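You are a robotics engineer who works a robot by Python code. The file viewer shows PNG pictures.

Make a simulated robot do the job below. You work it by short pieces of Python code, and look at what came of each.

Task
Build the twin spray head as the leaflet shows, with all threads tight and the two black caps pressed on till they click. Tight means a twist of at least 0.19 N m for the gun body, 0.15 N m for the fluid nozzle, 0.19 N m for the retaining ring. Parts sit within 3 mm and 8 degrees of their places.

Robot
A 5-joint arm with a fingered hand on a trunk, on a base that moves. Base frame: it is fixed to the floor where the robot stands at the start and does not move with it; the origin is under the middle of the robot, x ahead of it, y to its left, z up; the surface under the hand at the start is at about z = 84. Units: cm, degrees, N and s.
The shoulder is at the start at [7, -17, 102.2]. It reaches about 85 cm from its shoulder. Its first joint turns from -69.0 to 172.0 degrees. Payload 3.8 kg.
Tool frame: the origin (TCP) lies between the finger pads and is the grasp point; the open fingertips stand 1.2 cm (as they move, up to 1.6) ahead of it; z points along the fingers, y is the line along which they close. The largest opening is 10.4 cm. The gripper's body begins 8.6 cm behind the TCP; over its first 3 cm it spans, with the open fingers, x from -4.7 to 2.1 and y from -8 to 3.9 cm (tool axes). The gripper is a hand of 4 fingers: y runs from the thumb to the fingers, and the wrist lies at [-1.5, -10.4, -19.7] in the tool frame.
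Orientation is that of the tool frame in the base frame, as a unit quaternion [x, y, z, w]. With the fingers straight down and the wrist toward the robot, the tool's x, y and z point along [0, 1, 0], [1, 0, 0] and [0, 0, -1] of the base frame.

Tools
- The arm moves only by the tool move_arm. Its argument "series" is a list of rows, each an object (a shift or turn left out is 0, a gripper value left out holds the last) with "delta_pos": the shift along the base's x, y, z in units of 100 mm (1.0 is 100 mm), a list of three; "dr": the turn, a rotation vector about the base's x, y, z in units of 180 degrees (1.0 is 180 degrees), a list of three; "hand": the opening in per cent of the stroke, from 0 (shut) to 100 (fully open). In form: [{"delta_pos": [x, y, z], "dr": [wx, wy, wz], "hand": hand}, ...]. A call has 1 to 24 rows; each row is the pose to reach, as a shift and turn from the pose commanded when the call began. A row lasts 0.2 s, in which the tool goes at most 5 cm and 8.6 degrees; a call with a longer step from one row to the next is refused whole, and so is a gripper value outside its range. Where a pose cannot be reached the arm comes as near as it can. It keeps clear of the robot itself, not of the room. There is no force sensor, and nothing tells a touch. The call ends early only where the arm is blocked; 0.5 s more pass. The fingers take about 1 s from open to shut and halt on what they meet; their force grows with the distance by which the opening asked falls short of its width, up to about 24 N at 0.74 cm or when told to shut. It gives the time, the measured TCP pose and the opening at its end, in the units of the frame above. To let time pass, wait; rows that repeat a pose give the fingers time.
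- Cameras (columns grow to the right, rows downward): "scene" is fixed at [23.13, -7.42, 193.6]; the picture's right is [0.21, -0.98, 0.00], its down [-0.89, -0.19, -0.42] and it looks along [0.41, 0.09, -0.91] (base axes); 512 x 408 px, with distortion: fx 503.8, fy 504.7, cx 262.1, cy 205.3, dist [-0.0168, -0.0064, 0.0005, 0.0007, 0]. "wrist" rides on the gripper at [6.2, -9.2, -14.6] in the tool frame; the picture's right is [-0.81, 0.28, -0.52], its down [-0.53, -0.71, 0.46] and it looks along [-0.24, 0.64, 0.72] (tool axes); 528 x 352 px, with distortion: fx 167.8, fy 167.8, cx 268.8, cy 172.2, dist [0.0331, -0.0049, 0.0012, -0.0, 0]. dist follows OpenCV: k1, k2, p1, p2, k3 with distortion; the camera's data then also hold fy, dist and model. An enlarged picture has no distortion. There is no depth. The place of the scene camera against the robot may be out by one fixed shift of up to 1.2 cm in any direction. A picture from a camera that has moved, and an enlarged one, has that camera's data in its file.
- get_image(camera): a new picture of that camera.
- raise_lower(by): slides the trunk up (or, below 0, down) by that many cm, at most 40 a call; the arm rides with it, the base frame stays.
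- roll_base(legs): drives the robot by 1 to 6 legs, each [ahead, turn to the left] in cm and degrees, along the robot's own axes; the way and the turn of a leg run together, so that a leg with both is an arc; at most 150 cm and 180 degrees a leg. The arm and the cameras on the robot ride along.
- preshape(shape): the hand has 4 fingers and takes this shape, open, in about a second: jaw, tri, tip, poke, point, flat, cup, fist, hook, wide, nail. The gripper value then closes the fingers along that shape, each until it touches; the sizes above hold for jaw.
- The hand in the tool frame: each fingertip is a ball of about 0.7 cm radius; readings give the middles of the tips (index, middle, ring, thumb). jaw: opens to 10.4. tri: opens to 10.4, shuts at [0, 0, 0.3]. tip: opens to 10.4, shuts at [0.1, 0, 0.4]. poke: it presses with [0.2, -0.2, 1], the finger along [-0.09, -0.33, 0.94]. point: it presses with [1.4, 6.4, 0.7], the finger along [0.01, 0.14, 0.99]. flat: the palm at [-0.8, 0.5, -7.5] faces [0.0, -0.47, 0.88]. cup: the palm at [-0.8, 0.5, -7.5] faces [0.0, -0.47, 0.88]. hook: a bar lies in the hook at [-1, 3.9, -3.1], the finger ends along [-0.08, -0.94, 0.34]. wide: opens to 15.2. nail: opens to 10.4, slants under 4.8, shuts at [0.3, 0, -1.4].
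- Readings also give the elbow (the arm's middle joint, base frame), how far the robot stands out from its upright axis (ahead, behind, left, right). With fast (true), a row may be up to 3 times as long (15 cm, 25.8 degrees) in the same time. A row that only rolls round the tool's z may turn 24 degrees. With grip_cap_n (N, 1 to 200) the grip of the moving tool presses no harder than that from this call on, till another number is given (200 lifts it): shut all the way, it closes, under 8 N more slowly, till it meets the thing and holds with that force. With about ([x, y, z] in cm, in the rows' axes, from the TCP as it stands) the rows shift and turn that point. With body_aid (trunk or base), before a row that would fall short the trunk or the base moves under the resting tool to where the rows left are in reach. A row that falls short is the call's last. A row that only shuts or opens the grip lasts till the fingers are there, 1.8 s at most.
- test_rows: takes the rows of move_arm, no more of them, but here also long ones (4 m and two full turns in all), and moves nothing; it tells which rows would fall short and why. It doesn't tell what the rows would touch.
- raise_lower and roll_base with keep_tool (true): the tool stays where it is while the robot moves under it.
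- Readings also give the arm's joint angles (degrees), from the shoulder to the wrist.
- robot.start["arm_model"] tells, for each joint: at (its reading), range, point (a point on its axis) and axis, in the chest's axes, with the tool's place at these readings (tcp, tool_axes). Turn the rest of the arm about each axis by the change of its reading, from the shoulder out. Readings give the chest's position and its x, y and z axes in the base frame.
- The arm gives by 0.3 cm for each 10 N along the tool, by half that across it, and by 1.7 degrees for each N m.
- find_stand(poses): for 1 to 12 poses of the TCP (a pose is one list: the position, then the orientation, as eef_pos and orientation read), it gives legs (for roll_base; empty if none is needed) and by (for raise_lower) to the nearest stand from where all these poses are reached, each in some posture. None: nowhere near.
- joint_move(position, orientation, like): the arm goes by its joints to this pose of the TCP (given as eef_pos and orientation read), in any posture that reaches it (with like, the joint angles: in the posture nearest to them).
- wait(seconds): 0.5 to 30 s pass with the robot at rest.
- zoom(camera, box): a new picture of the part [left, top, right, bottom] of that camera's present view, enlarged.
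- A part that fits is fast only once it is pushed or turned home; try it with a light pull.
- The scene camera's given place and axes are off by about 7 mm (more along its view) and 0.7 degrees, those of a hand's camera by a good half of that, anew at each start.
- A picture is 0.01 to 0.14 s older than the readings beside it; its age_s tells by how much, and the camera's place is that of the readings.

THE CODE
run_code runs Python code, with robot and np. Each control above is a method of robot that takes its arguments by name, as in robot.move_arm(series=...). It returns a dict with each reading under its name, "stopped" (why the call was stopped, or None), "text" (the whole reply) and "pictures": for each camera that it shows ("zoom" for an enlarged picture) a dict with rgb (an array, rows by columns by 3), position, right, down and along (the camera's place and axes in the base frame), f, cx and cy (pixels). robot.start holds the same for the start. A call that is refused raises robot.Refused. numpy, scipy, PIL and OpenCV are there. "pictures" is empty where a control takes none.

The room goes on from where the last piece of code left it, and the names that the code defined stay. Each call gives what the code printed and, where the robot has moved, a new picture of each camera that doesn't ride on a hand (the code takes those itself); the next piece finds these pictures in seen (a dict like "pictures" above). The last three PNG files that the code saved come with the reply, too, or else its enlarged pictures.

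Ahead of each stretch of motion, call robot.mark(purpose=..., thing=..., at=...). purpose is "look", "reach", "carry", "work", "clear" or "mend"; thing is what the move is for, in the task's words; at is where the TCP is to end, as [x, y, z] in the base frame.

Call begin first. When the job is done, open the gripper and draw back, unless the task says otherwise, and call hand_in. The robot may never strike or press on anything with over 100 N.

Request:
begin()

```text
The code runs in /workdir/runs/start0.
time_s: 0.0
eef_pos: [59.93, -0.21, 125.68]
orientation: [0.707, 0.707, 0.0, 0.001]
opening: 10.36
shape: jaw
fingertips: [[0.62, 5.86, 0.33], [-1.09, 5.85, 0.38], [-2.84, 5.83, 0.0], [-0.04, -5.86, 0.22]]
joint angles: [127.0, -14.2, 0.0, 18.4, 0.0, -108.4, 14.2]
elbow: [31.68, -8.79, 124.47]
trunk travel left (down, up): [-47.5, 46.5]
robot x, y, heading: [-0.21, -0.1, -0.2]
stands out: [67.4, 27.2, 30.9, 30.9]
chest position: [0.01, 0.02, 102.29]
chest axes: [[1.0, 0.0, -0.0001], [0.0, 1.0, 0.0001], [0.0001, -0.0001, 1.0]]
at 0 s; pictures: scene
```

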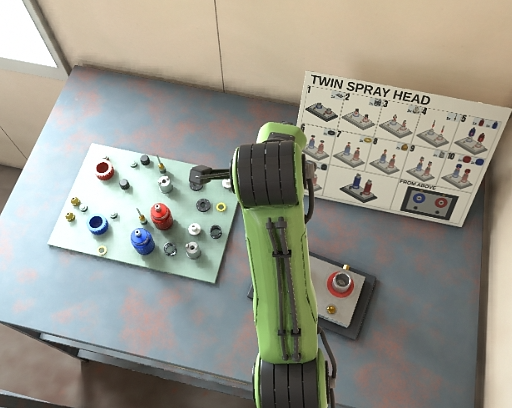

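```python
import numpy as np
from PIL import Image
print(robot.start.keys())
print({k:v for k,v in robot.start.items() if k not in('pictures',)})
def save(p,name,scale=1):
    im=Image.fromarray(np.asarray(p['rgb']).astype('uint8'))
    if scale!=1: im=im.resize((int(im.width*scale),int(im.height*scale)),Image.LANCZOS)
    im.save(name)
r=robot.zoom(camera='scene',box=[295,60,512,235]);p=r['pictures']['zoom'];print(p['rgb'].shape,{k:v for k,v in p.items() if k!='rgb'});save(p,'leaf.png',2)
r=robot.zoom(camera='scene',box=[40,130,250,295]);p=r['pictures']['zoom'];save(p,'mat.png',2)
r=robot.get_image(camera='wrist');p=r['pictures']['wrist'];save(p,'w.png',2);print({k:v for k,v in p.items() if k!='rgb'})
```

```text
dict_keys(['stopped', 'text', 'time_s', 'eef_pos', 'orientation', 'opening', 'shape', 'fingertips', 'joint angles', 'elbow', 'trunk travel left (down, up)', 'robot x, y, heading', 'stands out', 'chest position', 'chest axes', 'pictures', 'arm_model'])
{'stopped': None, 'text': 'time_s: 0.0\neef_pos: [59.93, -0.21, 125.68]\norientation: [0.707, 0.707, 0.0, 0.001]\nopening: 10.36\nshape: jaw\nfingertips: [[0.62, 5.86, 0.33], [-1.09, 5.85, 0.38], [-2.84, 5.83, 0.0], [-0.04, -5.86, 0.22]]\njoint angles: [127.0, -14.2, 0.0, 18.4, 0.0, -108.4, 14.2]\nelbow: [31.68, -8.79, 124.47]\ntrunk travel left (down, up): [-47.5, 46.5]\nrobot x, y, heading: [-0.21, -0.1, -0.2]\nstands out: [67.4, 27.2, 30.9, 30.9]\nchest position: [0.01, 0.02, 102.29]\nchest axes: [[1.0, 0.0, -0.0001], [0.0, 1.0, 0.0001], [0.0001, -0.0001, 1.0]]', 'time_s': 0.0, 'eef_pos': [59.93, -0.21, 125.68], 'orientation': [0.707, 0.707, 0.0, 0.001], 'opening': 10.36, 'shape': 'jaw', 'fingertips': [[0.62, 5.86, 0.33], [-1.09, 5.85, 0.38], [-2.84, 5.83, 0.0], [-0.04, -5.86, 0.22]], 'joint angles': [127.0, -14.2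, 0.0, 18.4, 0.0, -108.4, 14.2], 'elbow': [31.68, -8.79, 124.47], 'trunk travel left (down, up)': [-47.5, 46.5], 'robot x, y, heading': [-0.21, -0.1, -0.2], 'stands out': [67.4, 27.2, 30.9, 30.9], 'chest position': [0.01, 0.02, 102.29], 'chest axes': [[1.0, 0.0, -0.0001], [0.0, 1.0, 0.0001], [0.0001, -0.0001, 1.0]], 'arm_model': {'at': [126.98, -14.23, 0.0, 18.38, 0.0, -108.36, 14.23], 'range': [[-66.0, 170.0], [-23.0, 147.0], [0.0, 0.0], [2.0, 144.0], [0.0, 0.0], [-115.0, 115.0], [-172.0, 172.0]], 'point': [[6.99, -10.04, 0.01], [6.99, -16.95, 0.01], [14.88, -14.45, 5.95], [31.5, -8.6, 22.17], [38.86, -6.26, 27.77], [49.37, -1.76, 43.3], [52.68, -1.76, 38.9]], 'axis': [[0.0, -1.0, 0.0001], [0.6015, -0.0001, -0.7988], [0.0, 0.0, 0.0], [0.1964, -0.9693, 0.1479], [0.0, 0.0, 0.0], [0.1964, -0.9693, 0.1479], [0.6018, 0.0, -0.7987]], 'slides': [False, False, False, False, False, False, False], 'tcp': [59.82, -0.26, 23.57], 'tool_axes': [[0.0, 1.0, 0.0], [1.0, 0.0, 0.0], [0.0, 0.0, -1.0]]}}
(410, 512, 3) {'position': array([ 23.13,  -7.42, 193.6 ]), 'right': array([ 0.2065, -0.9784,  0.    ]), 'down': array([-0.8879, -0.1874, -0.4202]), 'along': array([ 0.4112,  0.0868, -0.9074]), 'f': 1174.6, 'cx': -75.4, 'cy': 340.3, 'age_s': 0.043}
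{'position': array([ 50.57,   5.9 , 140.47]), 'right': array([ 0.274 , -0.8113,  0.5165]), 'down': array([-0.7136, -0.5315, -0.4563]), 'along': array([ 0.6447, -0.2436, -0.7246]), 'f': 167.8, 'cx': 268.8, 'cy': 172.2, 'fy': 167.8, 'dist': array([ 0.0331, -0.0049,  0.0012, -0.    ,  0.    ]), 'model': 'radial', 'age_s': 0.05}
at 0 s; pictures: leaf.png, mat.png, w.png
```

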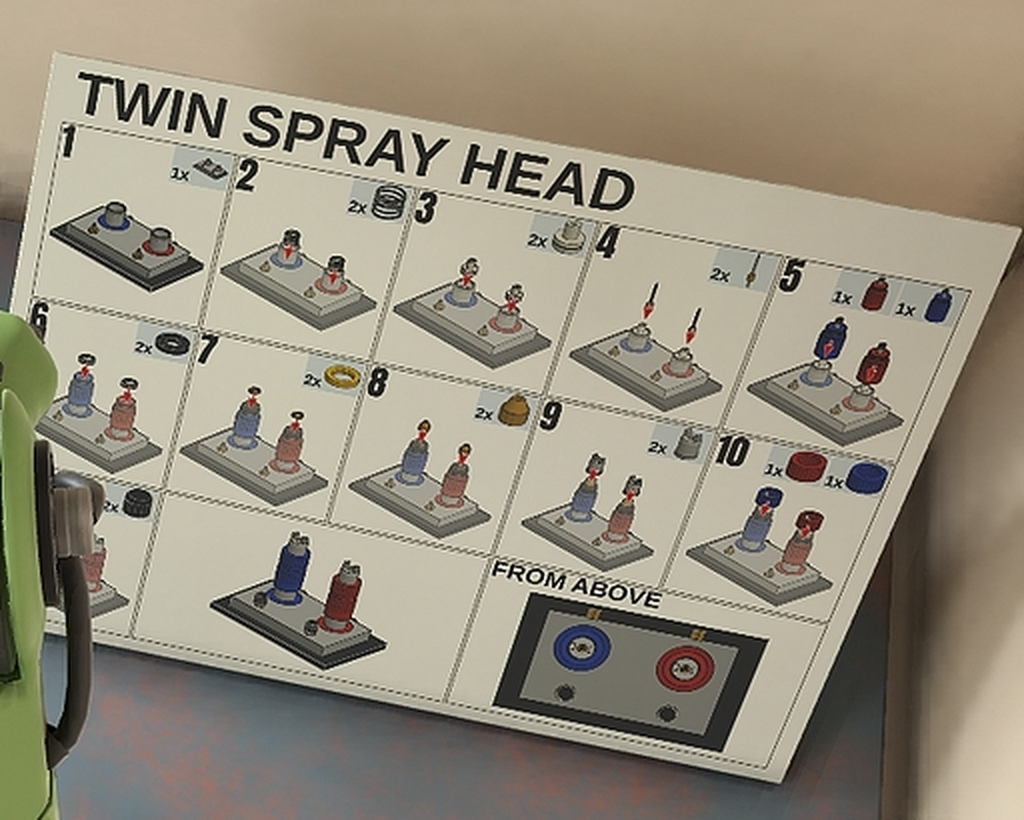

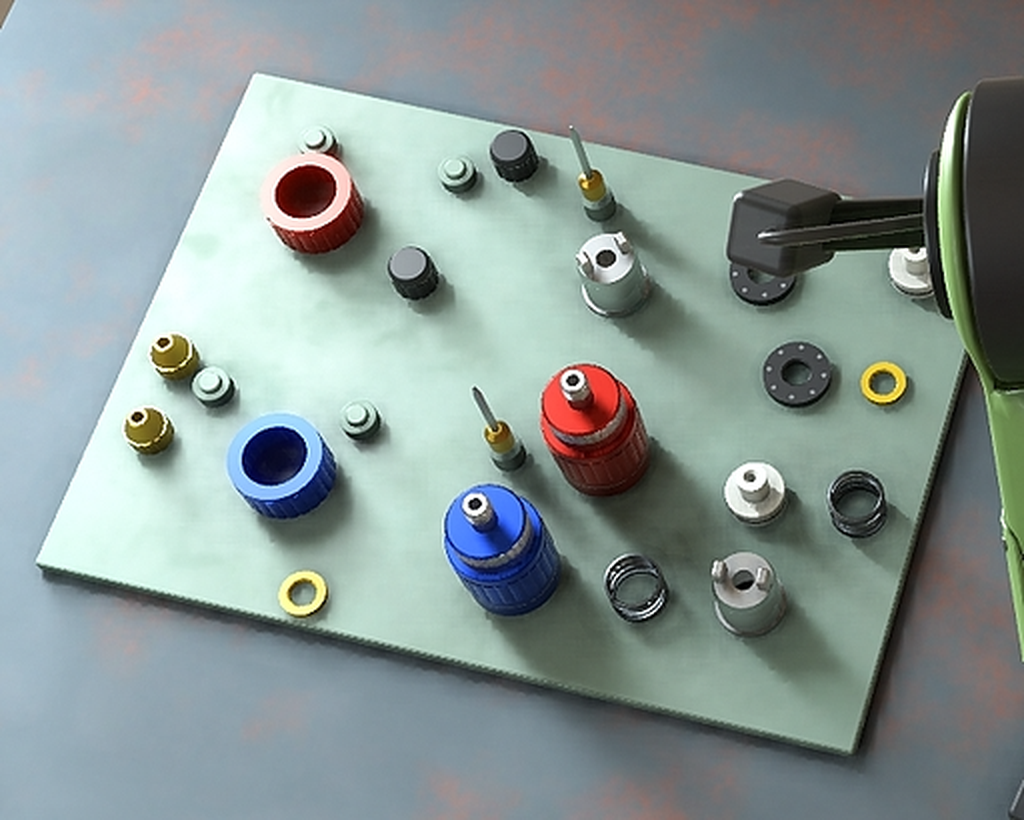

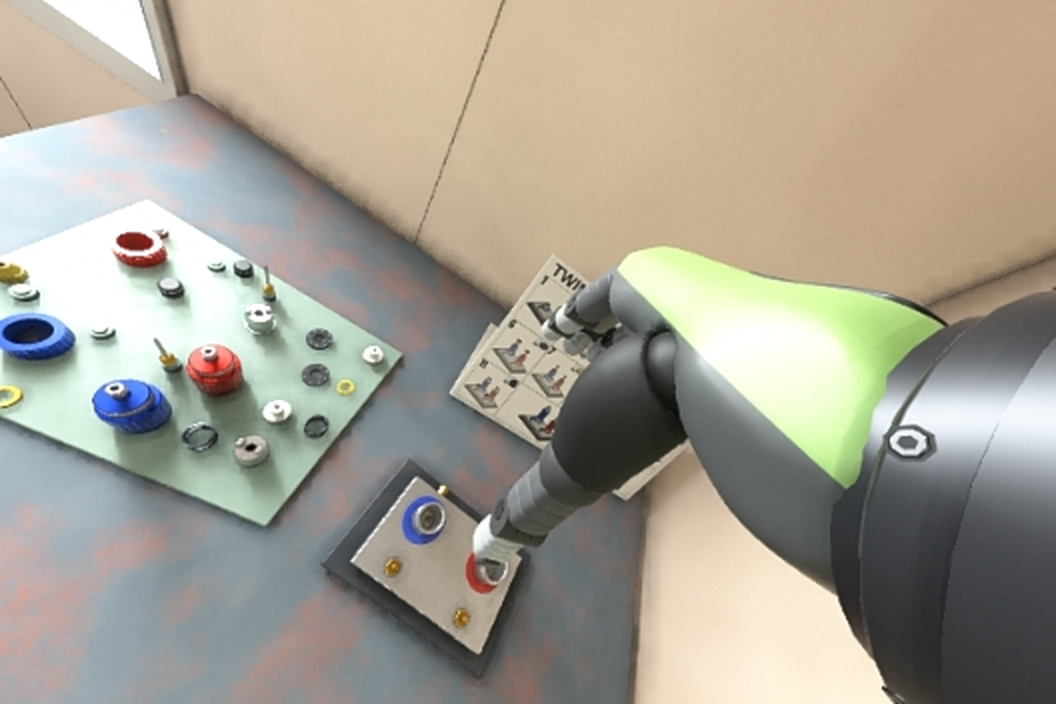

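```python
def zoom(cam,box,name=None,scale=2):
    r=robot.zoom(camera=cam,box=[float(b) for b in box]);p=r['pictures']['zoom']
    if name: save(p,name,scale)
    return p
zoom('scene',[300,82,385,150],'a.png')
zoom('scene',[375,95,460,163],'b.png')
zoom('scene',[430,105,515,173],'c.png')
```

```text
Traceback (most recent call last):
  File "code2", line 8, in <module>
    zoom('scene',[430,105,515,173],'c.png')
    ~~~~^^^^^^^^^^^^^^^^^^^^^^^^^^^^^^^^^^^
  File "code2", line 3, in zoom
    r=robot.zoom(camera=cam,box=[float(b) for b in box]);p=r['pictures']['zoom']
Refused: 515.0 is not a number from 0 to 512
at 0 s; pictures: a.png, b.png
```

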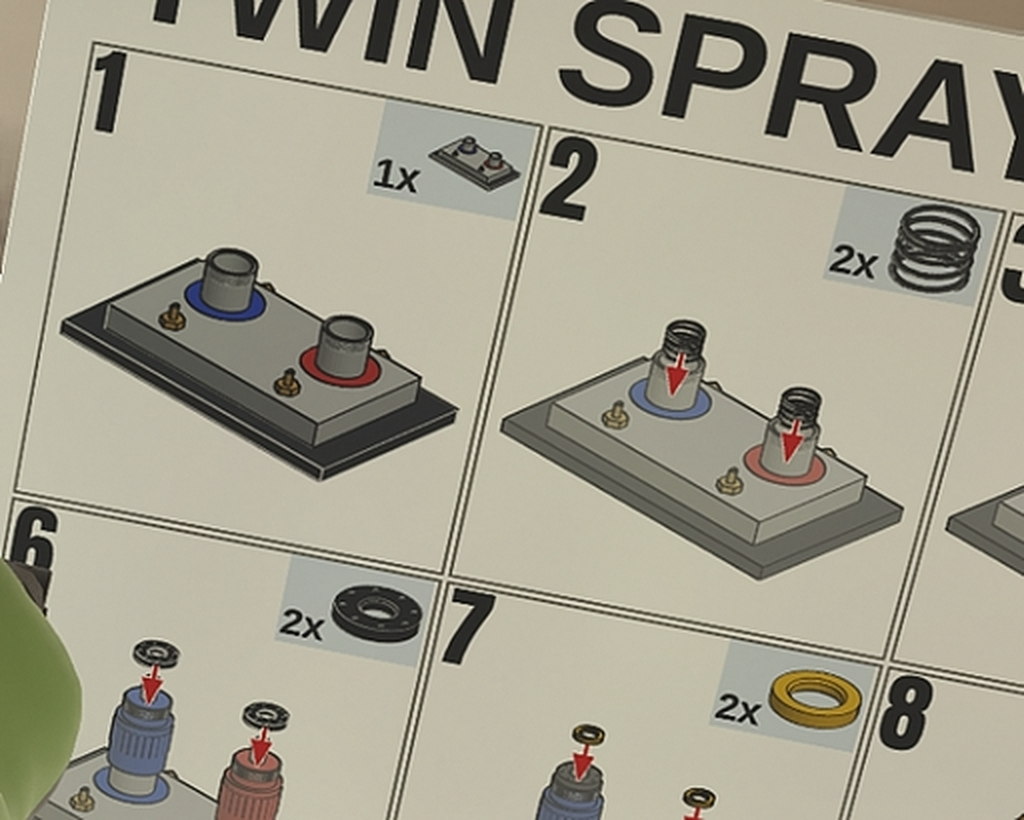

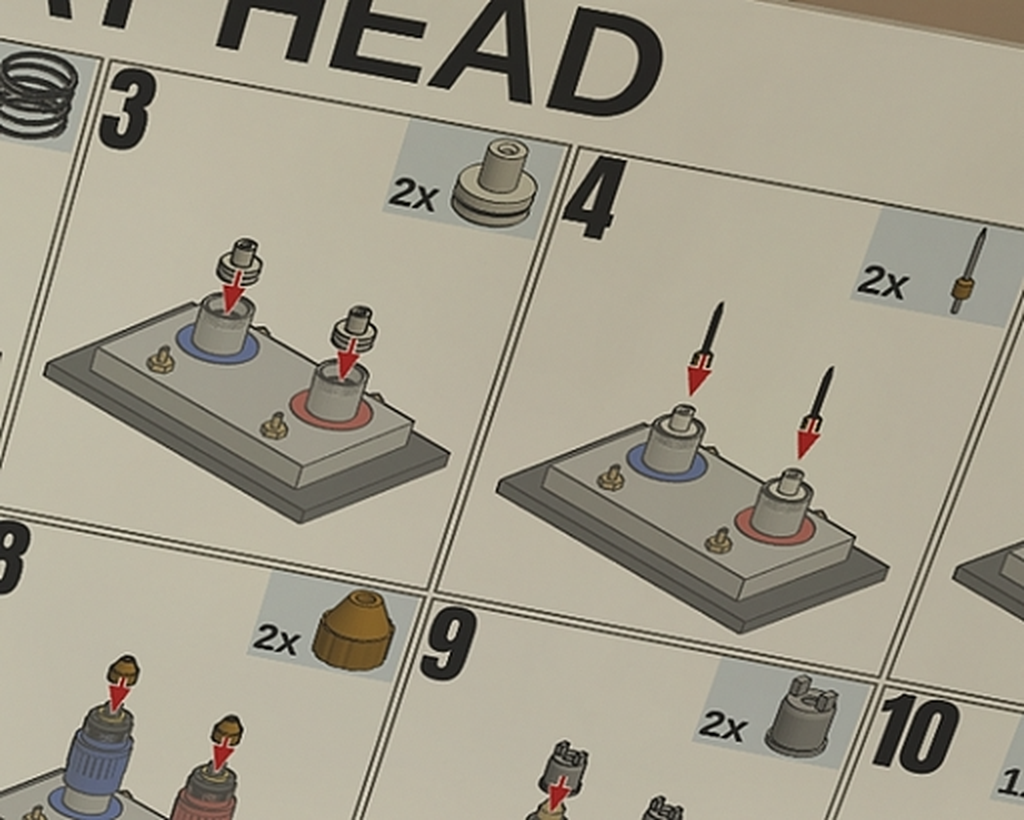

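```python
zoom('scene',[295,120,380,188],'a.png')
zoom('scene',[360,130,445,198],'b.png')
zoom('scene',[395,155,480,228],'c.png')
```

```text
at 0 s; pictures: a.png, b.png, c.png
```

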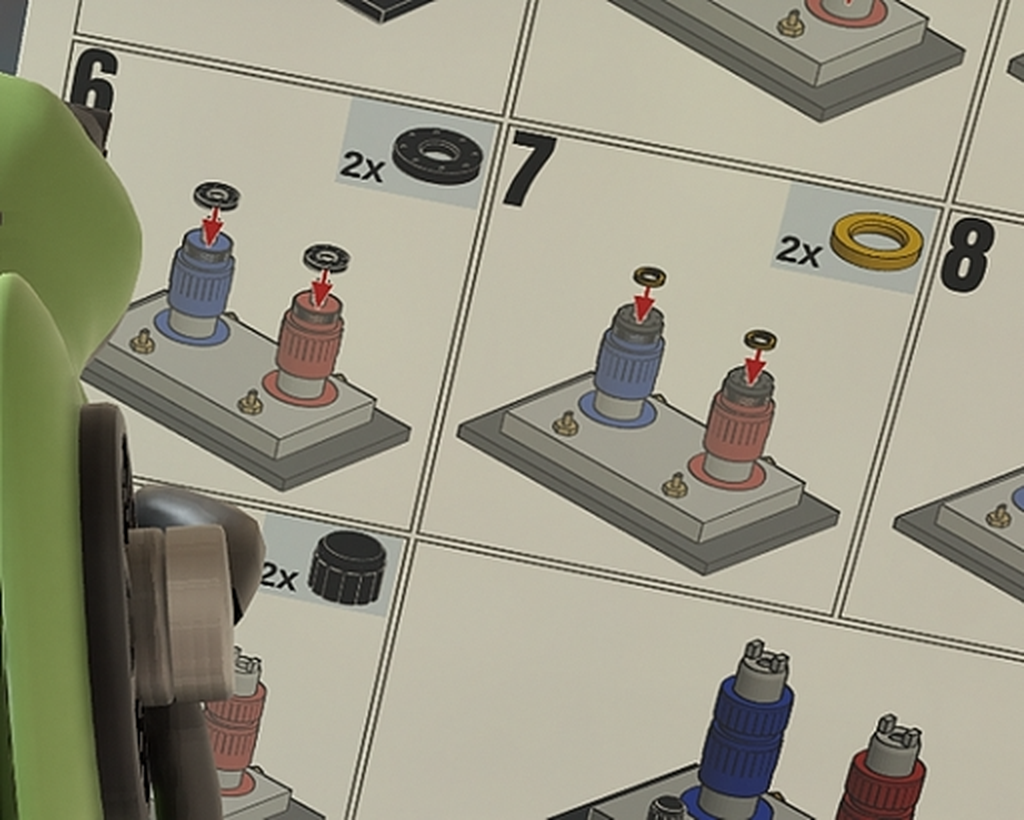

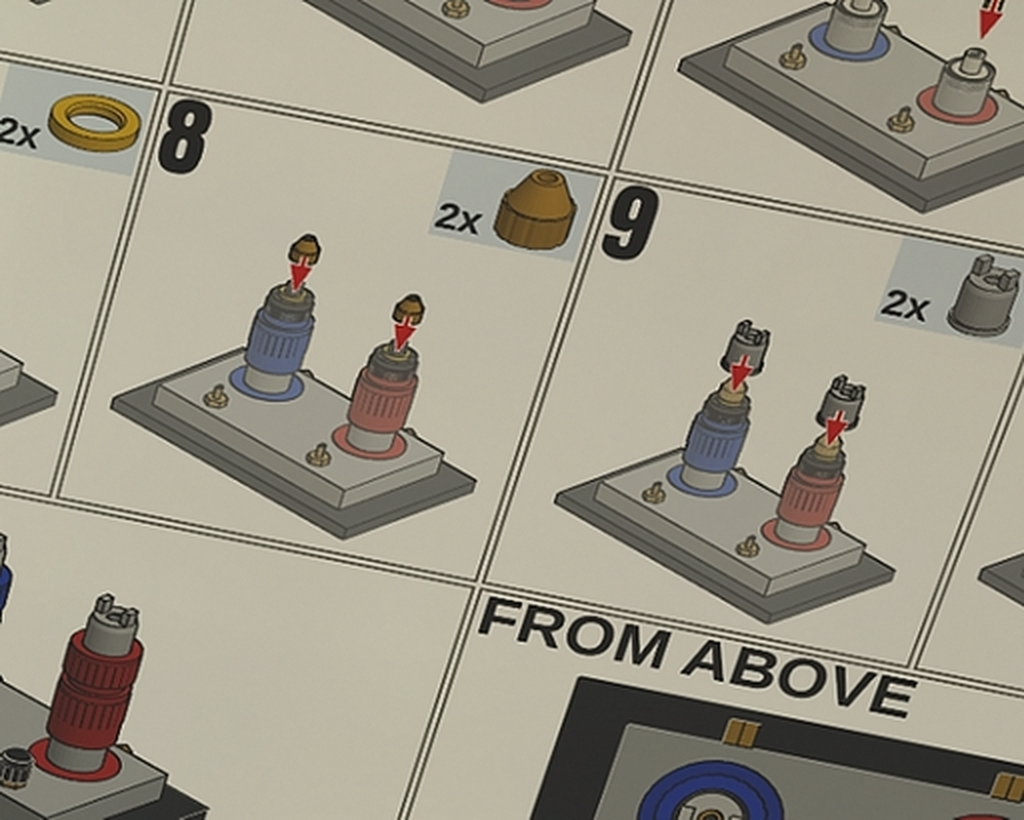

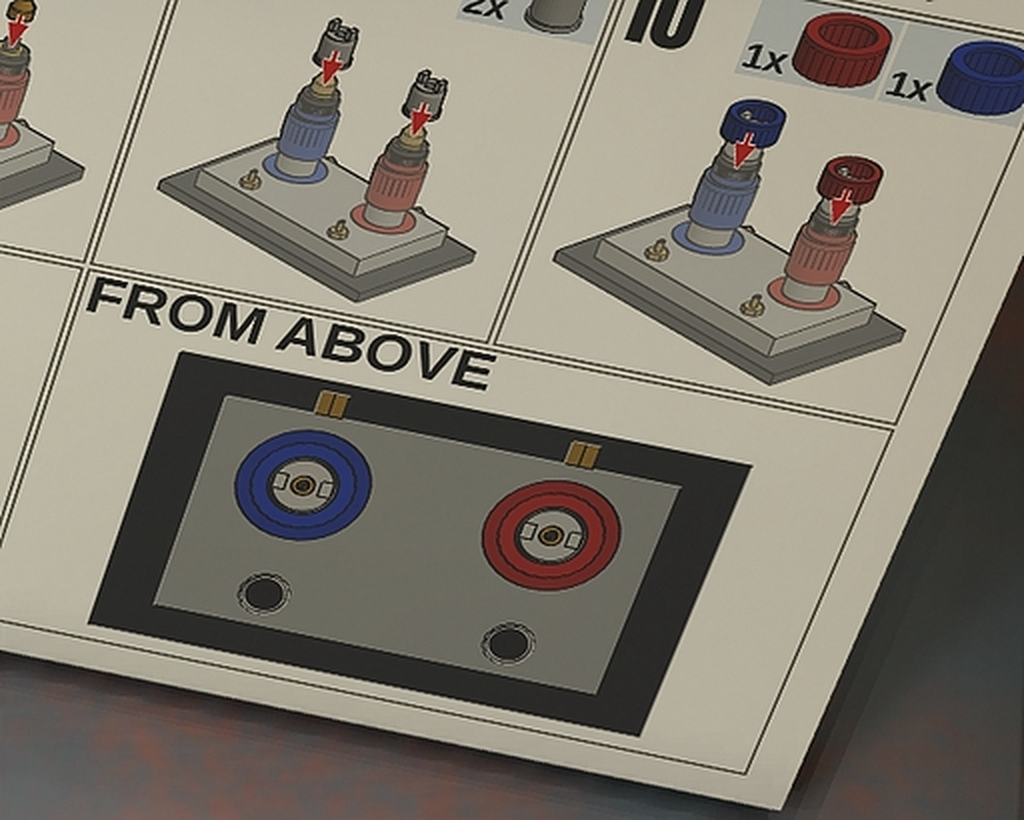

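```python
zoom('scene',[427,105,512,173],'a.png')
zoom('scene',[300,250,385,345],'b.png')
zoom('wrist',[150,215,280,345],'c.png')
```

```text
at 0 s; pictures: a.png, b.png, c.png
```

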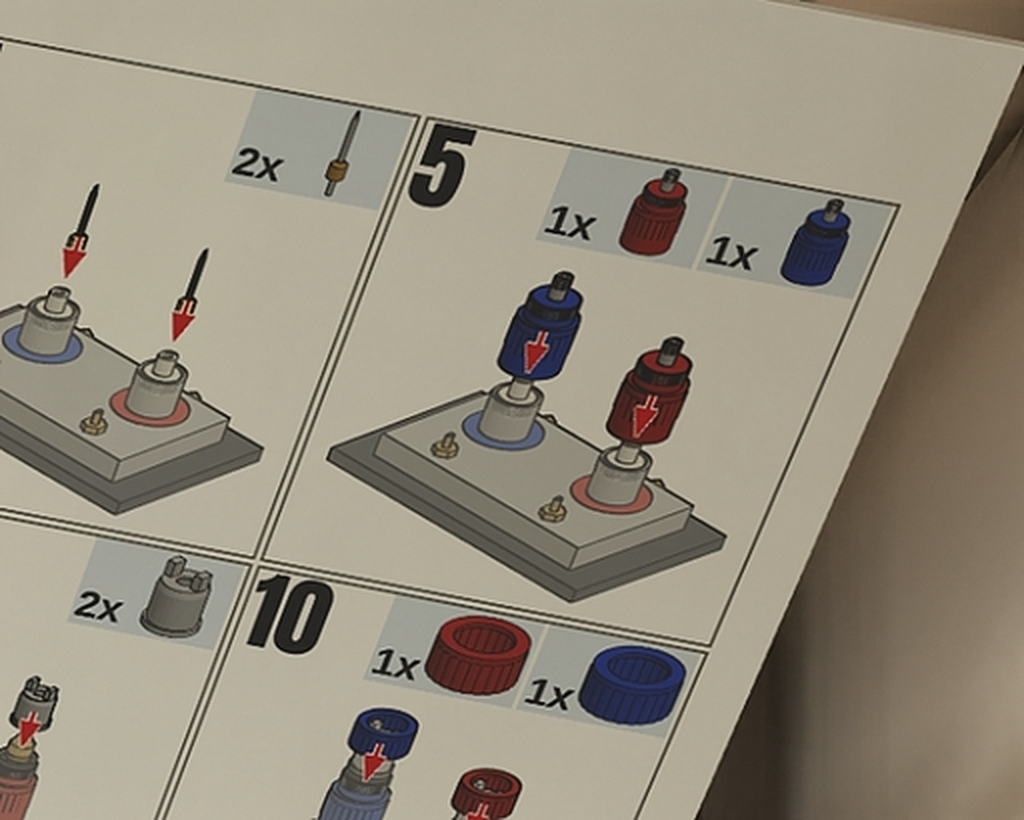

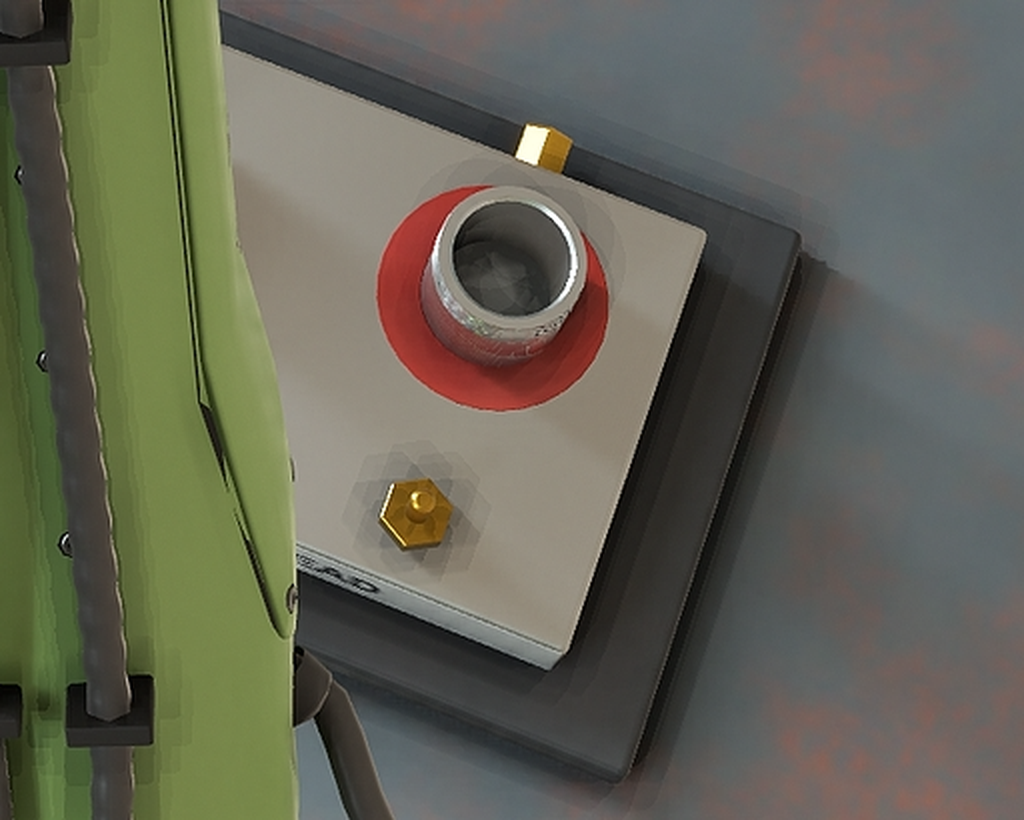

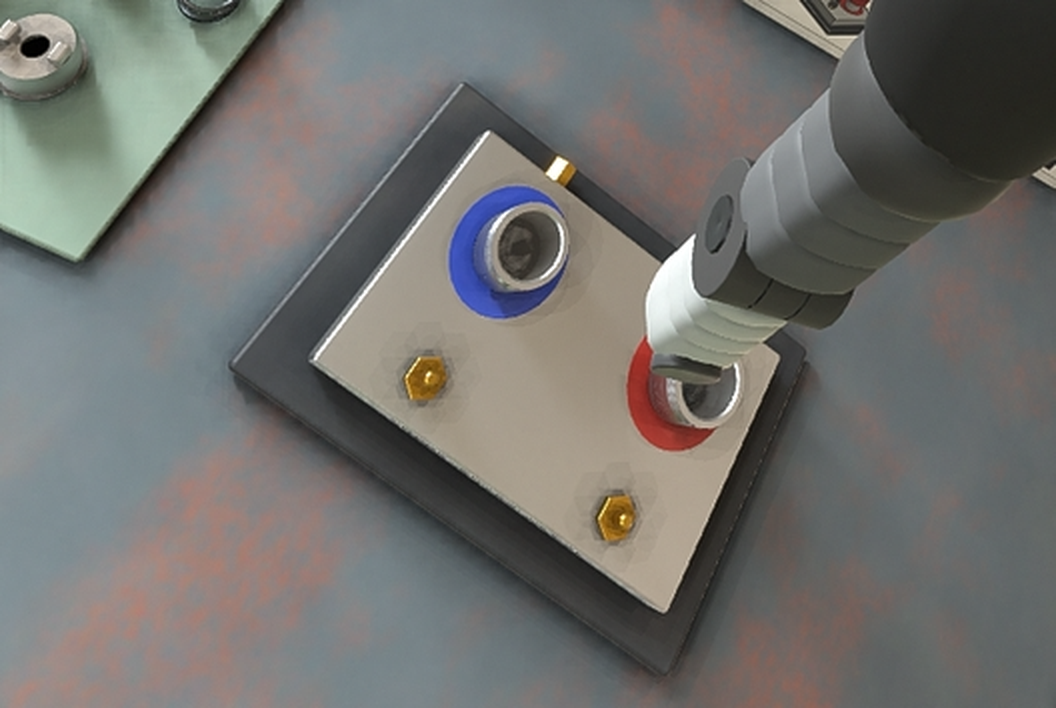

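```python
Z={}
Z[0]=zoom('scene',[160,160,245,228],'a.png')
Z[1]=zoom('scene',[150,210,235,278],'b.png')
Z[2]=zoom('scene',[105,195,190,263],'c.png')
```

```text
at 0 s; pictures: a.png, b.png, c.png
```

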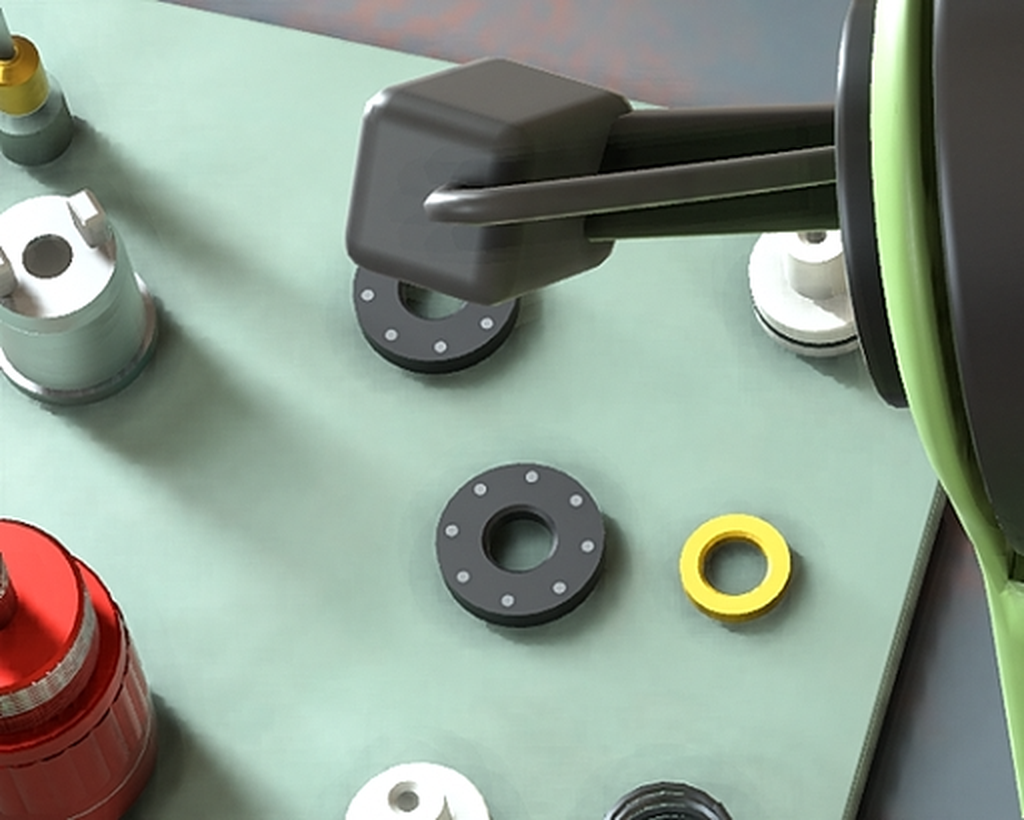

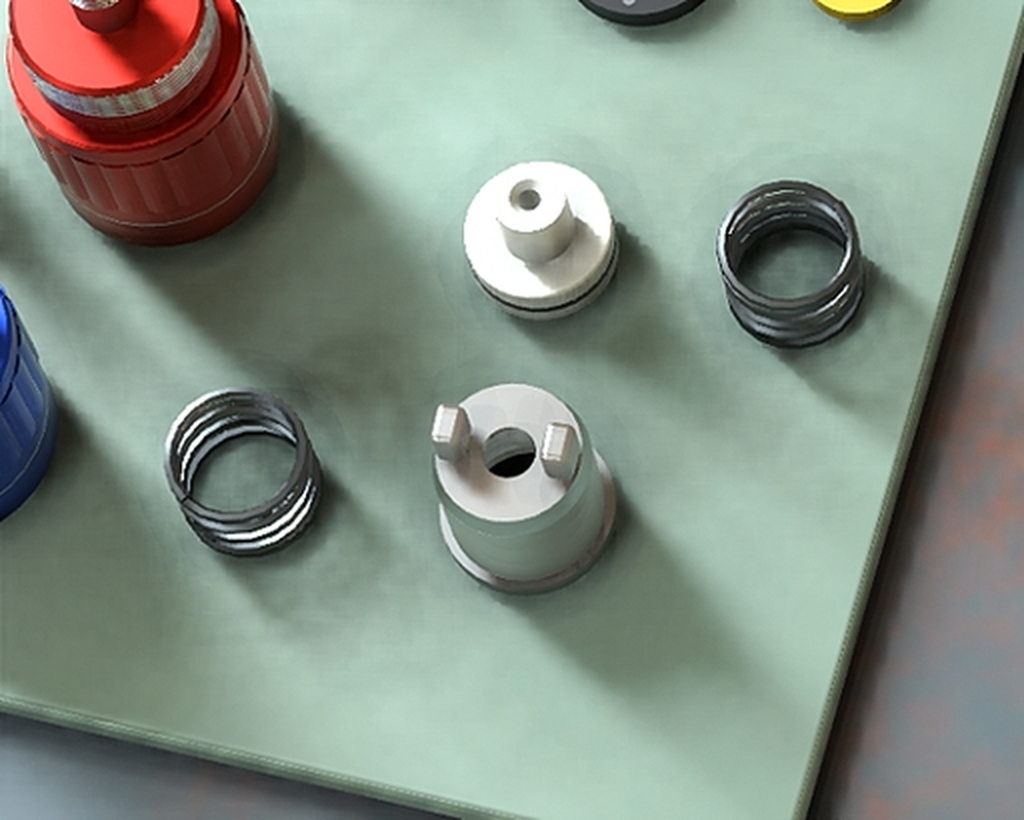

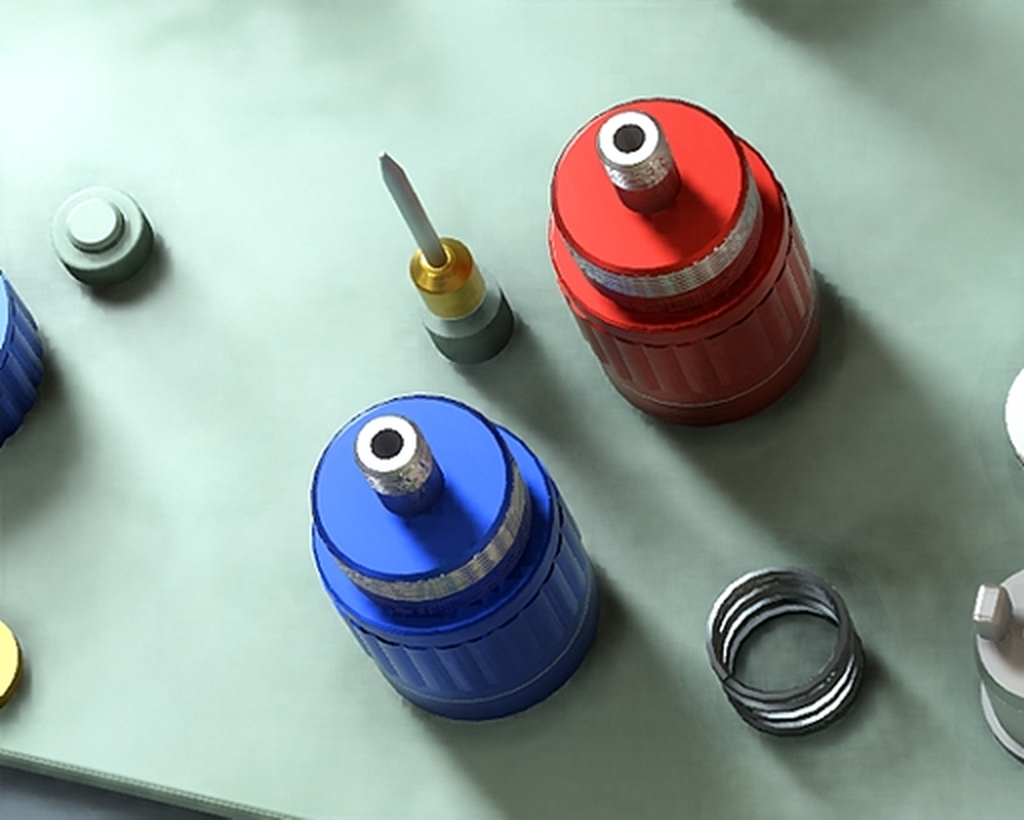

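```python
Z[3]=zoom('scene',[50,192,135,260],'a.png')
Z[4]=zoom('scene',[85,140,170,208],'b.png')
Z[5]=zoom('wrist',[0,90,210,270],'c.png')
```

```text
at 0 s; pictures: a.png, b.png, c.png
```

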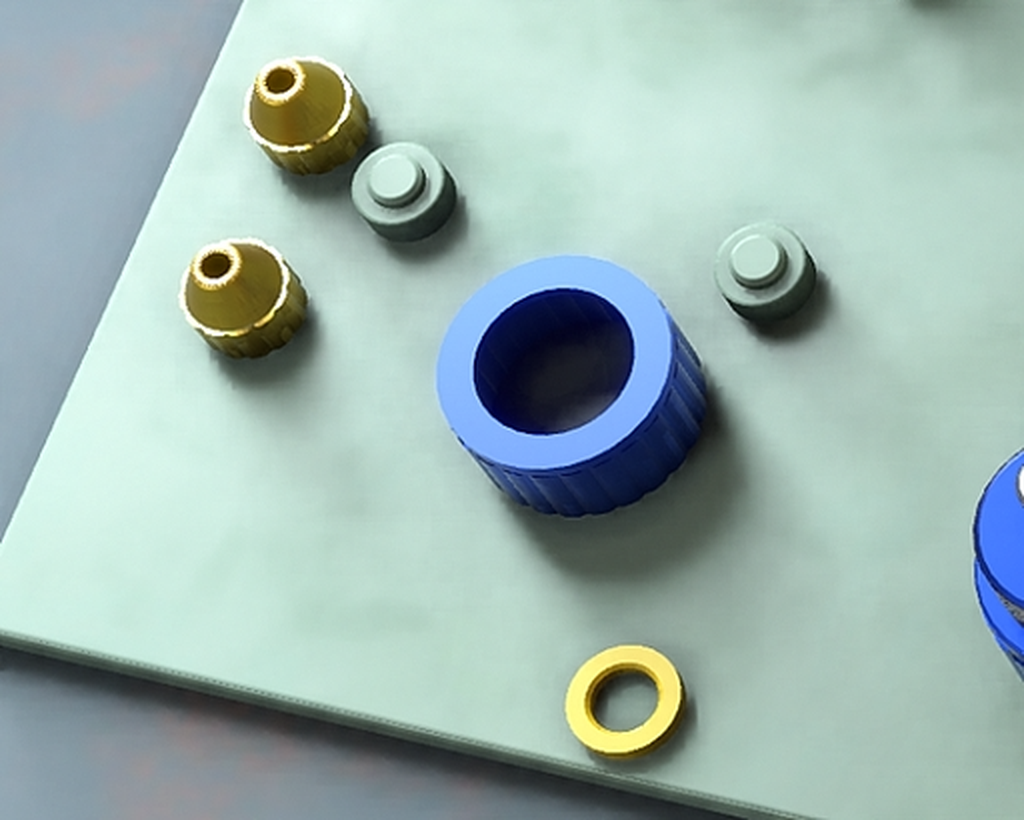

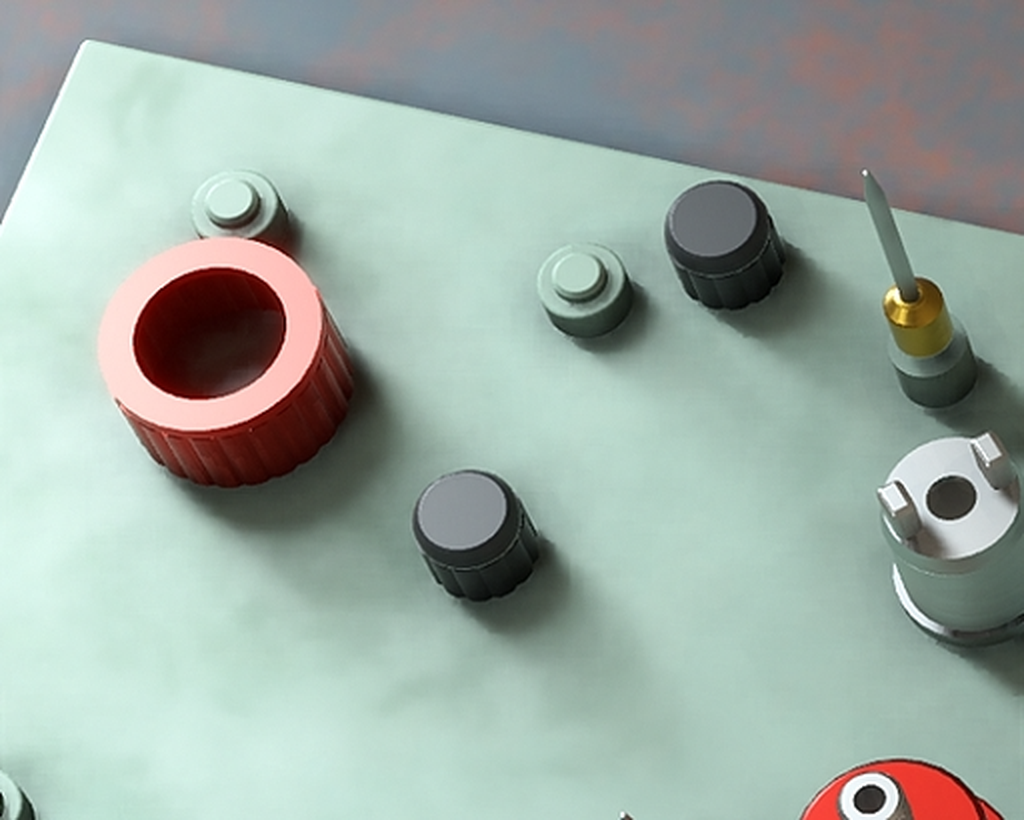

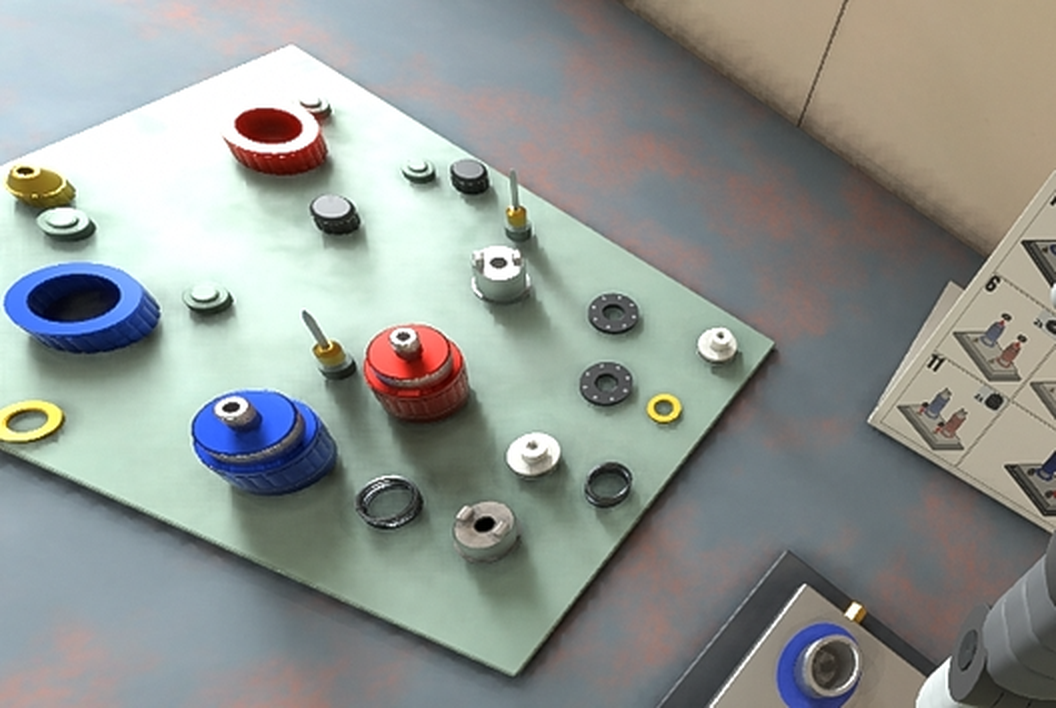

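```python
import time
from scipy.spatial.transform import Rotation as Rot
from scipy.optimize import least_squares
import cv2
np.set_printoptions(precision=3,suppress=True,linewidth=170)
AM=robot.start['arm_model']
JI=[0,1,3,5,6]
q0=np.array(AM['at'])[JI]; PT=np.array(AM['point'])[JI]; AX=np.array(AM['axis'])[JI]; AX/=np.linalg.norm(AX,axis=1)[:,None]
RNG=np.array(AM['range'])[JI]
TCP0=np.array(AM['tcp']); R0=np.array(AM['tool_axes']).T
def rod(a,t):
    K=np.array([[0,-a[2],a[1]],[a[2],0,-a[0]],[-a[1],a[0],0]]);return np.eye(3)+np.sin(t)*K+(1-np.cos(t))*K@K
def fk(q,full=False):
    R=np.eye(3);t=np.zeros(3);pts=[]
    for i in range(5):
        pts.append(R@PT[i]+t)
        Ri=rod(AX[i],np.radians(q[i]-q0[i]));ti=PT[i]-Ri@PT[i]
        t=R@ti+t;R=R@Ri
    if full: return R@TCP0+t,R@R0,pts
    return R@TCP0+t,R@R0
def Rz(d): return rod([0,0,1],np.radians(d))
def Rdown(yaw): return Rz(yaw)@R0
def ik(p,R,qi,h0,base=(0,0,0)):
    Rb=Rz(base[2]);pl=Rb.T@(np.array(p)-[base[0],base[1],0]);Rl=Rb.T@R
    def f(x):
        pp,RR=fk(x[:5]);return np.r_[pp+[0,0,x[5]]-pl,20*Rot.from_matrix(RR@Rl.T).as_rotvec()]
    lo=np.r_[RNG[:,0],54.8];hi=np.r_[RNG[:,1],148.8]
    s=least_squares(f,np.clip(np.r_[qi,h0],lo+1e-3,hi-1e-3),bounds=(lo,hi))
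    return s.x,np.linalg.norm(s.fun)
for p in ([52,-14,92],[52,-14,102],[60,20,86],[60,38,86]):
    print(p)
    for sg in (1,-1):
        x=np.r_[q0,102.3]
        for yaw in range(0,181,15):
            x,e=ik(p,Rdown(sg*yaw),x[:5],x[5])
            if e<0.1: print(sg*yaw,x.round(1),round(e,2))
print(robot.test_rows(series=[{'delta_pos':[0,0.1,-0.3],'dr':[0,0,0.1]}])['text'])
```

```text
[52, -14, 92]
[52, -14, 102]
[60, 20, 86]
[60, 38, 86]
would fall short: row 1 (row 1: joint 4 at its end (1 is at the shoulder); short by 2.5 cm and 15.0 degrees; no clear posture reaches the last pose from here; with body_aid the robot looks for a place from which the rows are in reach)
fingertips at the last pose, as now bent (base frame): [[65.2, 3.1, 122.5], [65.8, 1.5, 122.4], [66.3, -0.1, 122.8], [54.2, -1.1, 122.6]]
at 0 s; pictures: scene
```

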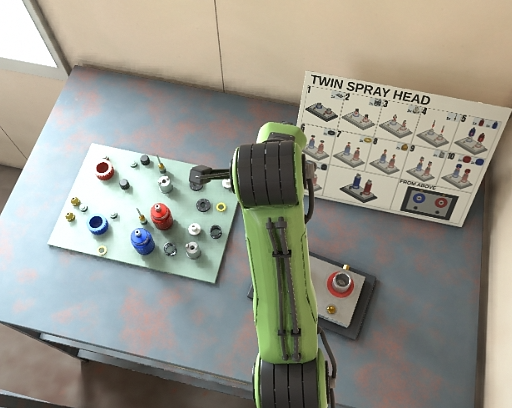

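```python
print(fk(q0,True))
for p in ([60,0,125.7],[60,0,92],[52,-14,92],[60,20,86]):
    print(p)
    for sg in (1,-1):
        x=np.r_[q0,102.3]
        for yaw in range(0,61,15):
            x,e=ik(p,Rdown(sg*yaw),x[:5],x[5])
            print(sg*yaw,x.round(1),round(e,2))
```

```text
(array([59.82, -0.26, 23.57]), array([[ 0.,  1.,  0.],
       [ 1.,  0.,  0.],
       [ 0.,  0., -1.]]), [array([  6.99, -10.04,   0.01]), array([  6.99, -16.95,   0.01]), array([31.5 , -8.6 , 22.17]), array([49.37, -1.76, 43.3 ]), array([52.68, -1.76, 38.9 ])])
[60, 0, 125.7]
0 [ 127.   -14.5   17.8 -107.7   14.5  102.4] 0.0
15 [ 114.8  -15.2   38.5 -115.     2.7  105.3] 2.12
30 [ 108.4  -16.5   45.  -115.    -8.8  108.6] 4.91
45 [  42.6  -19.3   94.3 -106.6  -34.2  148.8] 2.41
60 [  44.4  -20.6   91.2 -109.8  -46.5  148.8] 4.66
0 [ 127.   -14.5   17.8 -107.7   14.5  102.4] 0.0
-15 [ 134.2  -14.6    2.  -101.4   26.6  102.8] 2.34
-30 [ 133.5  -14.5    2.  -104.9   39.4  103.7] 5.09
-45 [ 131.9  -14.7    2.  -109.5   53.8  105.6] 7.42
-60 [ 129.2  -15.4    2.  -115.    70.1  108.5] 9.11
[60, 0, 92]
0 [ 127.   -14.5   17.8 -107.7   14.5   68.7] 0.0
15 [ 114.8  -15.2   38.5 -115.     2.7   71.6] 2.12
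30 [ 108.4  -16.5   45.  -115.    -8.8   74.9] 4.91
45 [  41.   -19.2   94.  -104.8  -34.7  116.5] 2.41
60 [  40.7  -20.2   89.8 -105.3  -47.8  118.8] 4.62
0 [ 127.   -14.5   17.8 -107.7   14.5   68.7] 0.0
-15 [ 134.2  -14.6    2.  -101.4   26.6   69.1] 2.34
-30 [ 133.5  -14.5    2.  -104.9   39.4   70. ] 5.09
-45 [ 131.9  -14.7    2.  -109.5   53.8   71.9] 7.42
-60 [ 129.2  -15.4    2.  -115.    70.1   74.8] 9.11
[52, -14, 92]
0 [ 141.9   -1.5   10.2 -115.     1.4   59.6] 0.13
15 [ 141.4   -1.9   10.1 -115.   -10.    60.1] 3.32
30 [ 141.2   -2.4    7.9 -115.   -21.9   61.3] 6.41
45 [ 141.3   -2.8    3.4 -115.   -34.9   63.2] 9.26
60 [ 139.8   -3.3    2.  -115.   -48.3   64.9] 11.8
0 [ 141.9   -1.5   10.2 -115.     1.4   59.6] 0.13
-15 [ 145.4   -1.2    2.  -111.5   13.    59.8] 3.01
-30 [ 144.8   -1.     2.  -113.9   25.4   60.4] 6.04
-45 [ 144.    -0.9    2.  -115.    38.2   60.8] 8.83
-60 [ 143.    -0.9    2.  -115.    51.2   61.2] 11.53
[60, 20, 86]
0 [ 118.4  -23.    27.3 -102.2   26.8   66.2] 9.98
15 [ 113.6  -23.    34.3 -103.1   15.4   67.4] 10.4
30 [ 107.   -23.    41.7 -104.8    3.8   70.5] 11.69
45 [  91.6  -23.    52.2 -107.3  -10.6   81. ] 13.52
60 [ 45.1 -23.   14.6 -30.5 -41.7 141.4] 7.2
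0 [ 118.4  -23.    27.3 -102.2   26.8   66.2] 9.98
-15 [ 121.8  -23.    20.9 -102.4   38.3   66.2] 10.44
-30 [ 123.6  -23.    15.8 -104.    50.4   67.2] 11.53
-45 [ 123.7  -23.    12.2 -107.1   63.4   69.3] 12.87
-60 [ 121.7  -23.    10.4 -111.4   77.4   72.4] 14.15
at 0 s; pictures: none, as the robot has not moved
```

```python
S0=PT[1].copy(); W0=PT[3].copy(); E0=PT[2].copy()
w_t=R0.T@(W0-TCP0); a_t=R0.T@AX[4]
LF=np.linalg.norm(W0-E0)
print(w_t,a_t,LF)
# zero configuration quantities
def frames(q):
    R=np.eye(3);t=np.zeros(3);out=[]
    for i in range(5):
        out.append((R@PT[i]+t,R@AX[i]))
        Ri=rod(AX[i],np.radians(q[i]-q0[i]));ti=PT[i]-Ri@PT[i]
        t=R@ti+t;R=R@Ri
    return out,R@TCP0+t,R@R0
o,p_,R_=frames(np.zeros(5))
for a in o: print(a)
print(p_);print(R_)
```

```text
[ -1.5  -10.45 -19.73] [0.    0.602 0.799] 28.50612916549702
(array([  6.99, -10.04,   0.01]), array([ 0., -1.,  0.]))
(array([  6.989, -16.95 ,   0.011]), array([-1., -0.,  0.]))
(array([  9.949, -16.952, -33.941]), array([-0., -1.,  0.]))
(array([  6.989, -16.959, -62.293]), array([-0., -1.,  0.]))
(array([  6.985, -16.959, -67.799]), array([-0., -0., -1.]))
[  3.462 -15.462 -84.34 ]
[[ 0.     0.799 -0.602]
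 [ 1.    -0.    -0.   ]
 [-0.    -0.602 -0.799]]
at 0 s; pictures: none, as the robot has not moved
```

```python
SX,SY=6.99,-16.95
Rt0=R_.copy()
def ikall(p,R,margin=0,N=944):
    W=np.array(p)+R@w_t; a=R@a_t
    dx=W[0]-SX; dy=W[1]-SY
    def ev(q1):
        s1,c1=np.sin(q1),np.cos(q1)
        q2=np.arctan2(-a[1],a[0]*s1-a[2]*c1)
        q2=(q2+np.radians(28))%np.pi-np.radians(28)
        s2,c2=np.sin(q2),np.cos(q2)
        dz=(dx*s2*s1+dy*c2)/(s2*c1+1e-12)
        ex=np.stack([c1,0*c1,s1]);ez=np.stack([-c2*s1,s2,c2*c1])
        u=dx*ex[0]+dz*ex[2]; v=dx*ez[0]+dy*ez[1]+dz*ez[2]
        return np.hypot(u-2.96,v+33.95)-LF,q2,dz,u,v,ex,ez
    q1=np.radians(np.linspace(-66,170,N))+1e-5
    g=ev(q1)[0]
    out=[]
    for i in np.where(g[:-1]*g[1:]<0)[0]:
        lo,hi=q1[i],q1[i+1];gl=g[i]
        for k in range(18):
            mid=(lo+hi)/2;gm=ev(np.array(mid))[0]
            if gm*gl>0: lo=mid
            else: hi=mid
        gm,q2,dz,u,v,ex,ez=ev(np.array(mid))
        if abs(gm)>0.02: continue
        q4=np.degrees(np.arctan2(u-2.96,-(v+33.95))-np.arctan2(-2.96,28.35))
        q6=np.degrees(np.arctan2(a@ex,-a@ez))-q4; q6=(q6+180)%360-180
        q=np.array([np.degrees(mid),np.degrees(q2),q4,q6,0])
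        Rq=fk(q)[1]; q[4]=np.degrees(Rot.from_matrix(R@Rq.T).as_rotvec()@a)
        h=W[2]-dz
        if np.all(q>=RNG[:,0]+margin) and np.all(q<=RNG[:,1]-margin) and 54.8<h<148.8: out.append(np.r_[q,h])
    return out
for p in ([52,-14,92],[45,-30,92],[45,0,92],[40,-50,92],[20,-60,92]):
    print(p)
    for yaw in range(-150,151,15):
        s=ikall(p,Rdown(yaw+0.01))
        if s: print('  ',yaw,*[x.round(0) for x in s])
```

```text
[52, -14, 92]
[45, -30, 92]
   -30 [ -4.  22. 115. -79.  38. 137.]
   15 [-47. 126. 123. -22. 114. 124.]
   30 [-45. 123. 118.  -7. 100. 124.]
   45 [-44. 123. 113.   8.  89. 122.]
   60 [-43. 126. 107.  23.  80. 120.] [ -6. 146.  83.  75. 111.  82.]
   75 [-41. 130. 102.  38.  71. 117.] [-12. 142.  87.  74.  95.  89.]
   90 [-40. 136.  97.  53.  63. 113.] [-21. 141.  89.  75.  77.  95.]
   105 [-38. 141.  91.  67.  55. 109.] [-31. 143.  88.  76.  60. 102.]
   120 [-45. 146.  87.  72.  41. 111.]
[45, 0, 92]
   30 [ -3. -21. 106. -73. -37. 140.]
[40, -50, 92]
   -150 [  25.   31.   56. -110.  130.  142.]
   -120 [  12.   36.   85. -112.  107.  137.]
   -105 [   6.   37.   88. -102.   98.  138.]
   -90 [  1.  37.  89. -89.  90. 141.]
   -75 [ -4.  36.  85. -73.  80. 145.]
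   -30 [-63. 109. 102. -31. 135. 135.]
   -15 [-56. 100.  99. -18. 113. 134.]
   15 [-53.  98.  89.  10.  86. 133.]
   30 [-53. 101.  83.  25.  77. 132.]
   45 [-55. 105.  77.  39.  68. 130.]
   60 [-56. 110.  72.  52.  60. 127.]
   75 [-59. 115.  66.  64.  50. 125.]
   90 [-64. 120.  61.  74.  39. 124.]
[20, -60, 92]
   -60 [-56.  69.  89. -33. 119. 145.]
   -15 [-49.  63.  69.  11.  75. 147.]
   15 [-57.  74.  64.  36.  61. 142.]
   30 [-60.  79.  61.  47.  54. 139.]
   45 [-64.  85.  57.  58.  46. 137.]
at 0 s; pictures: none, as the robot has not moved
```

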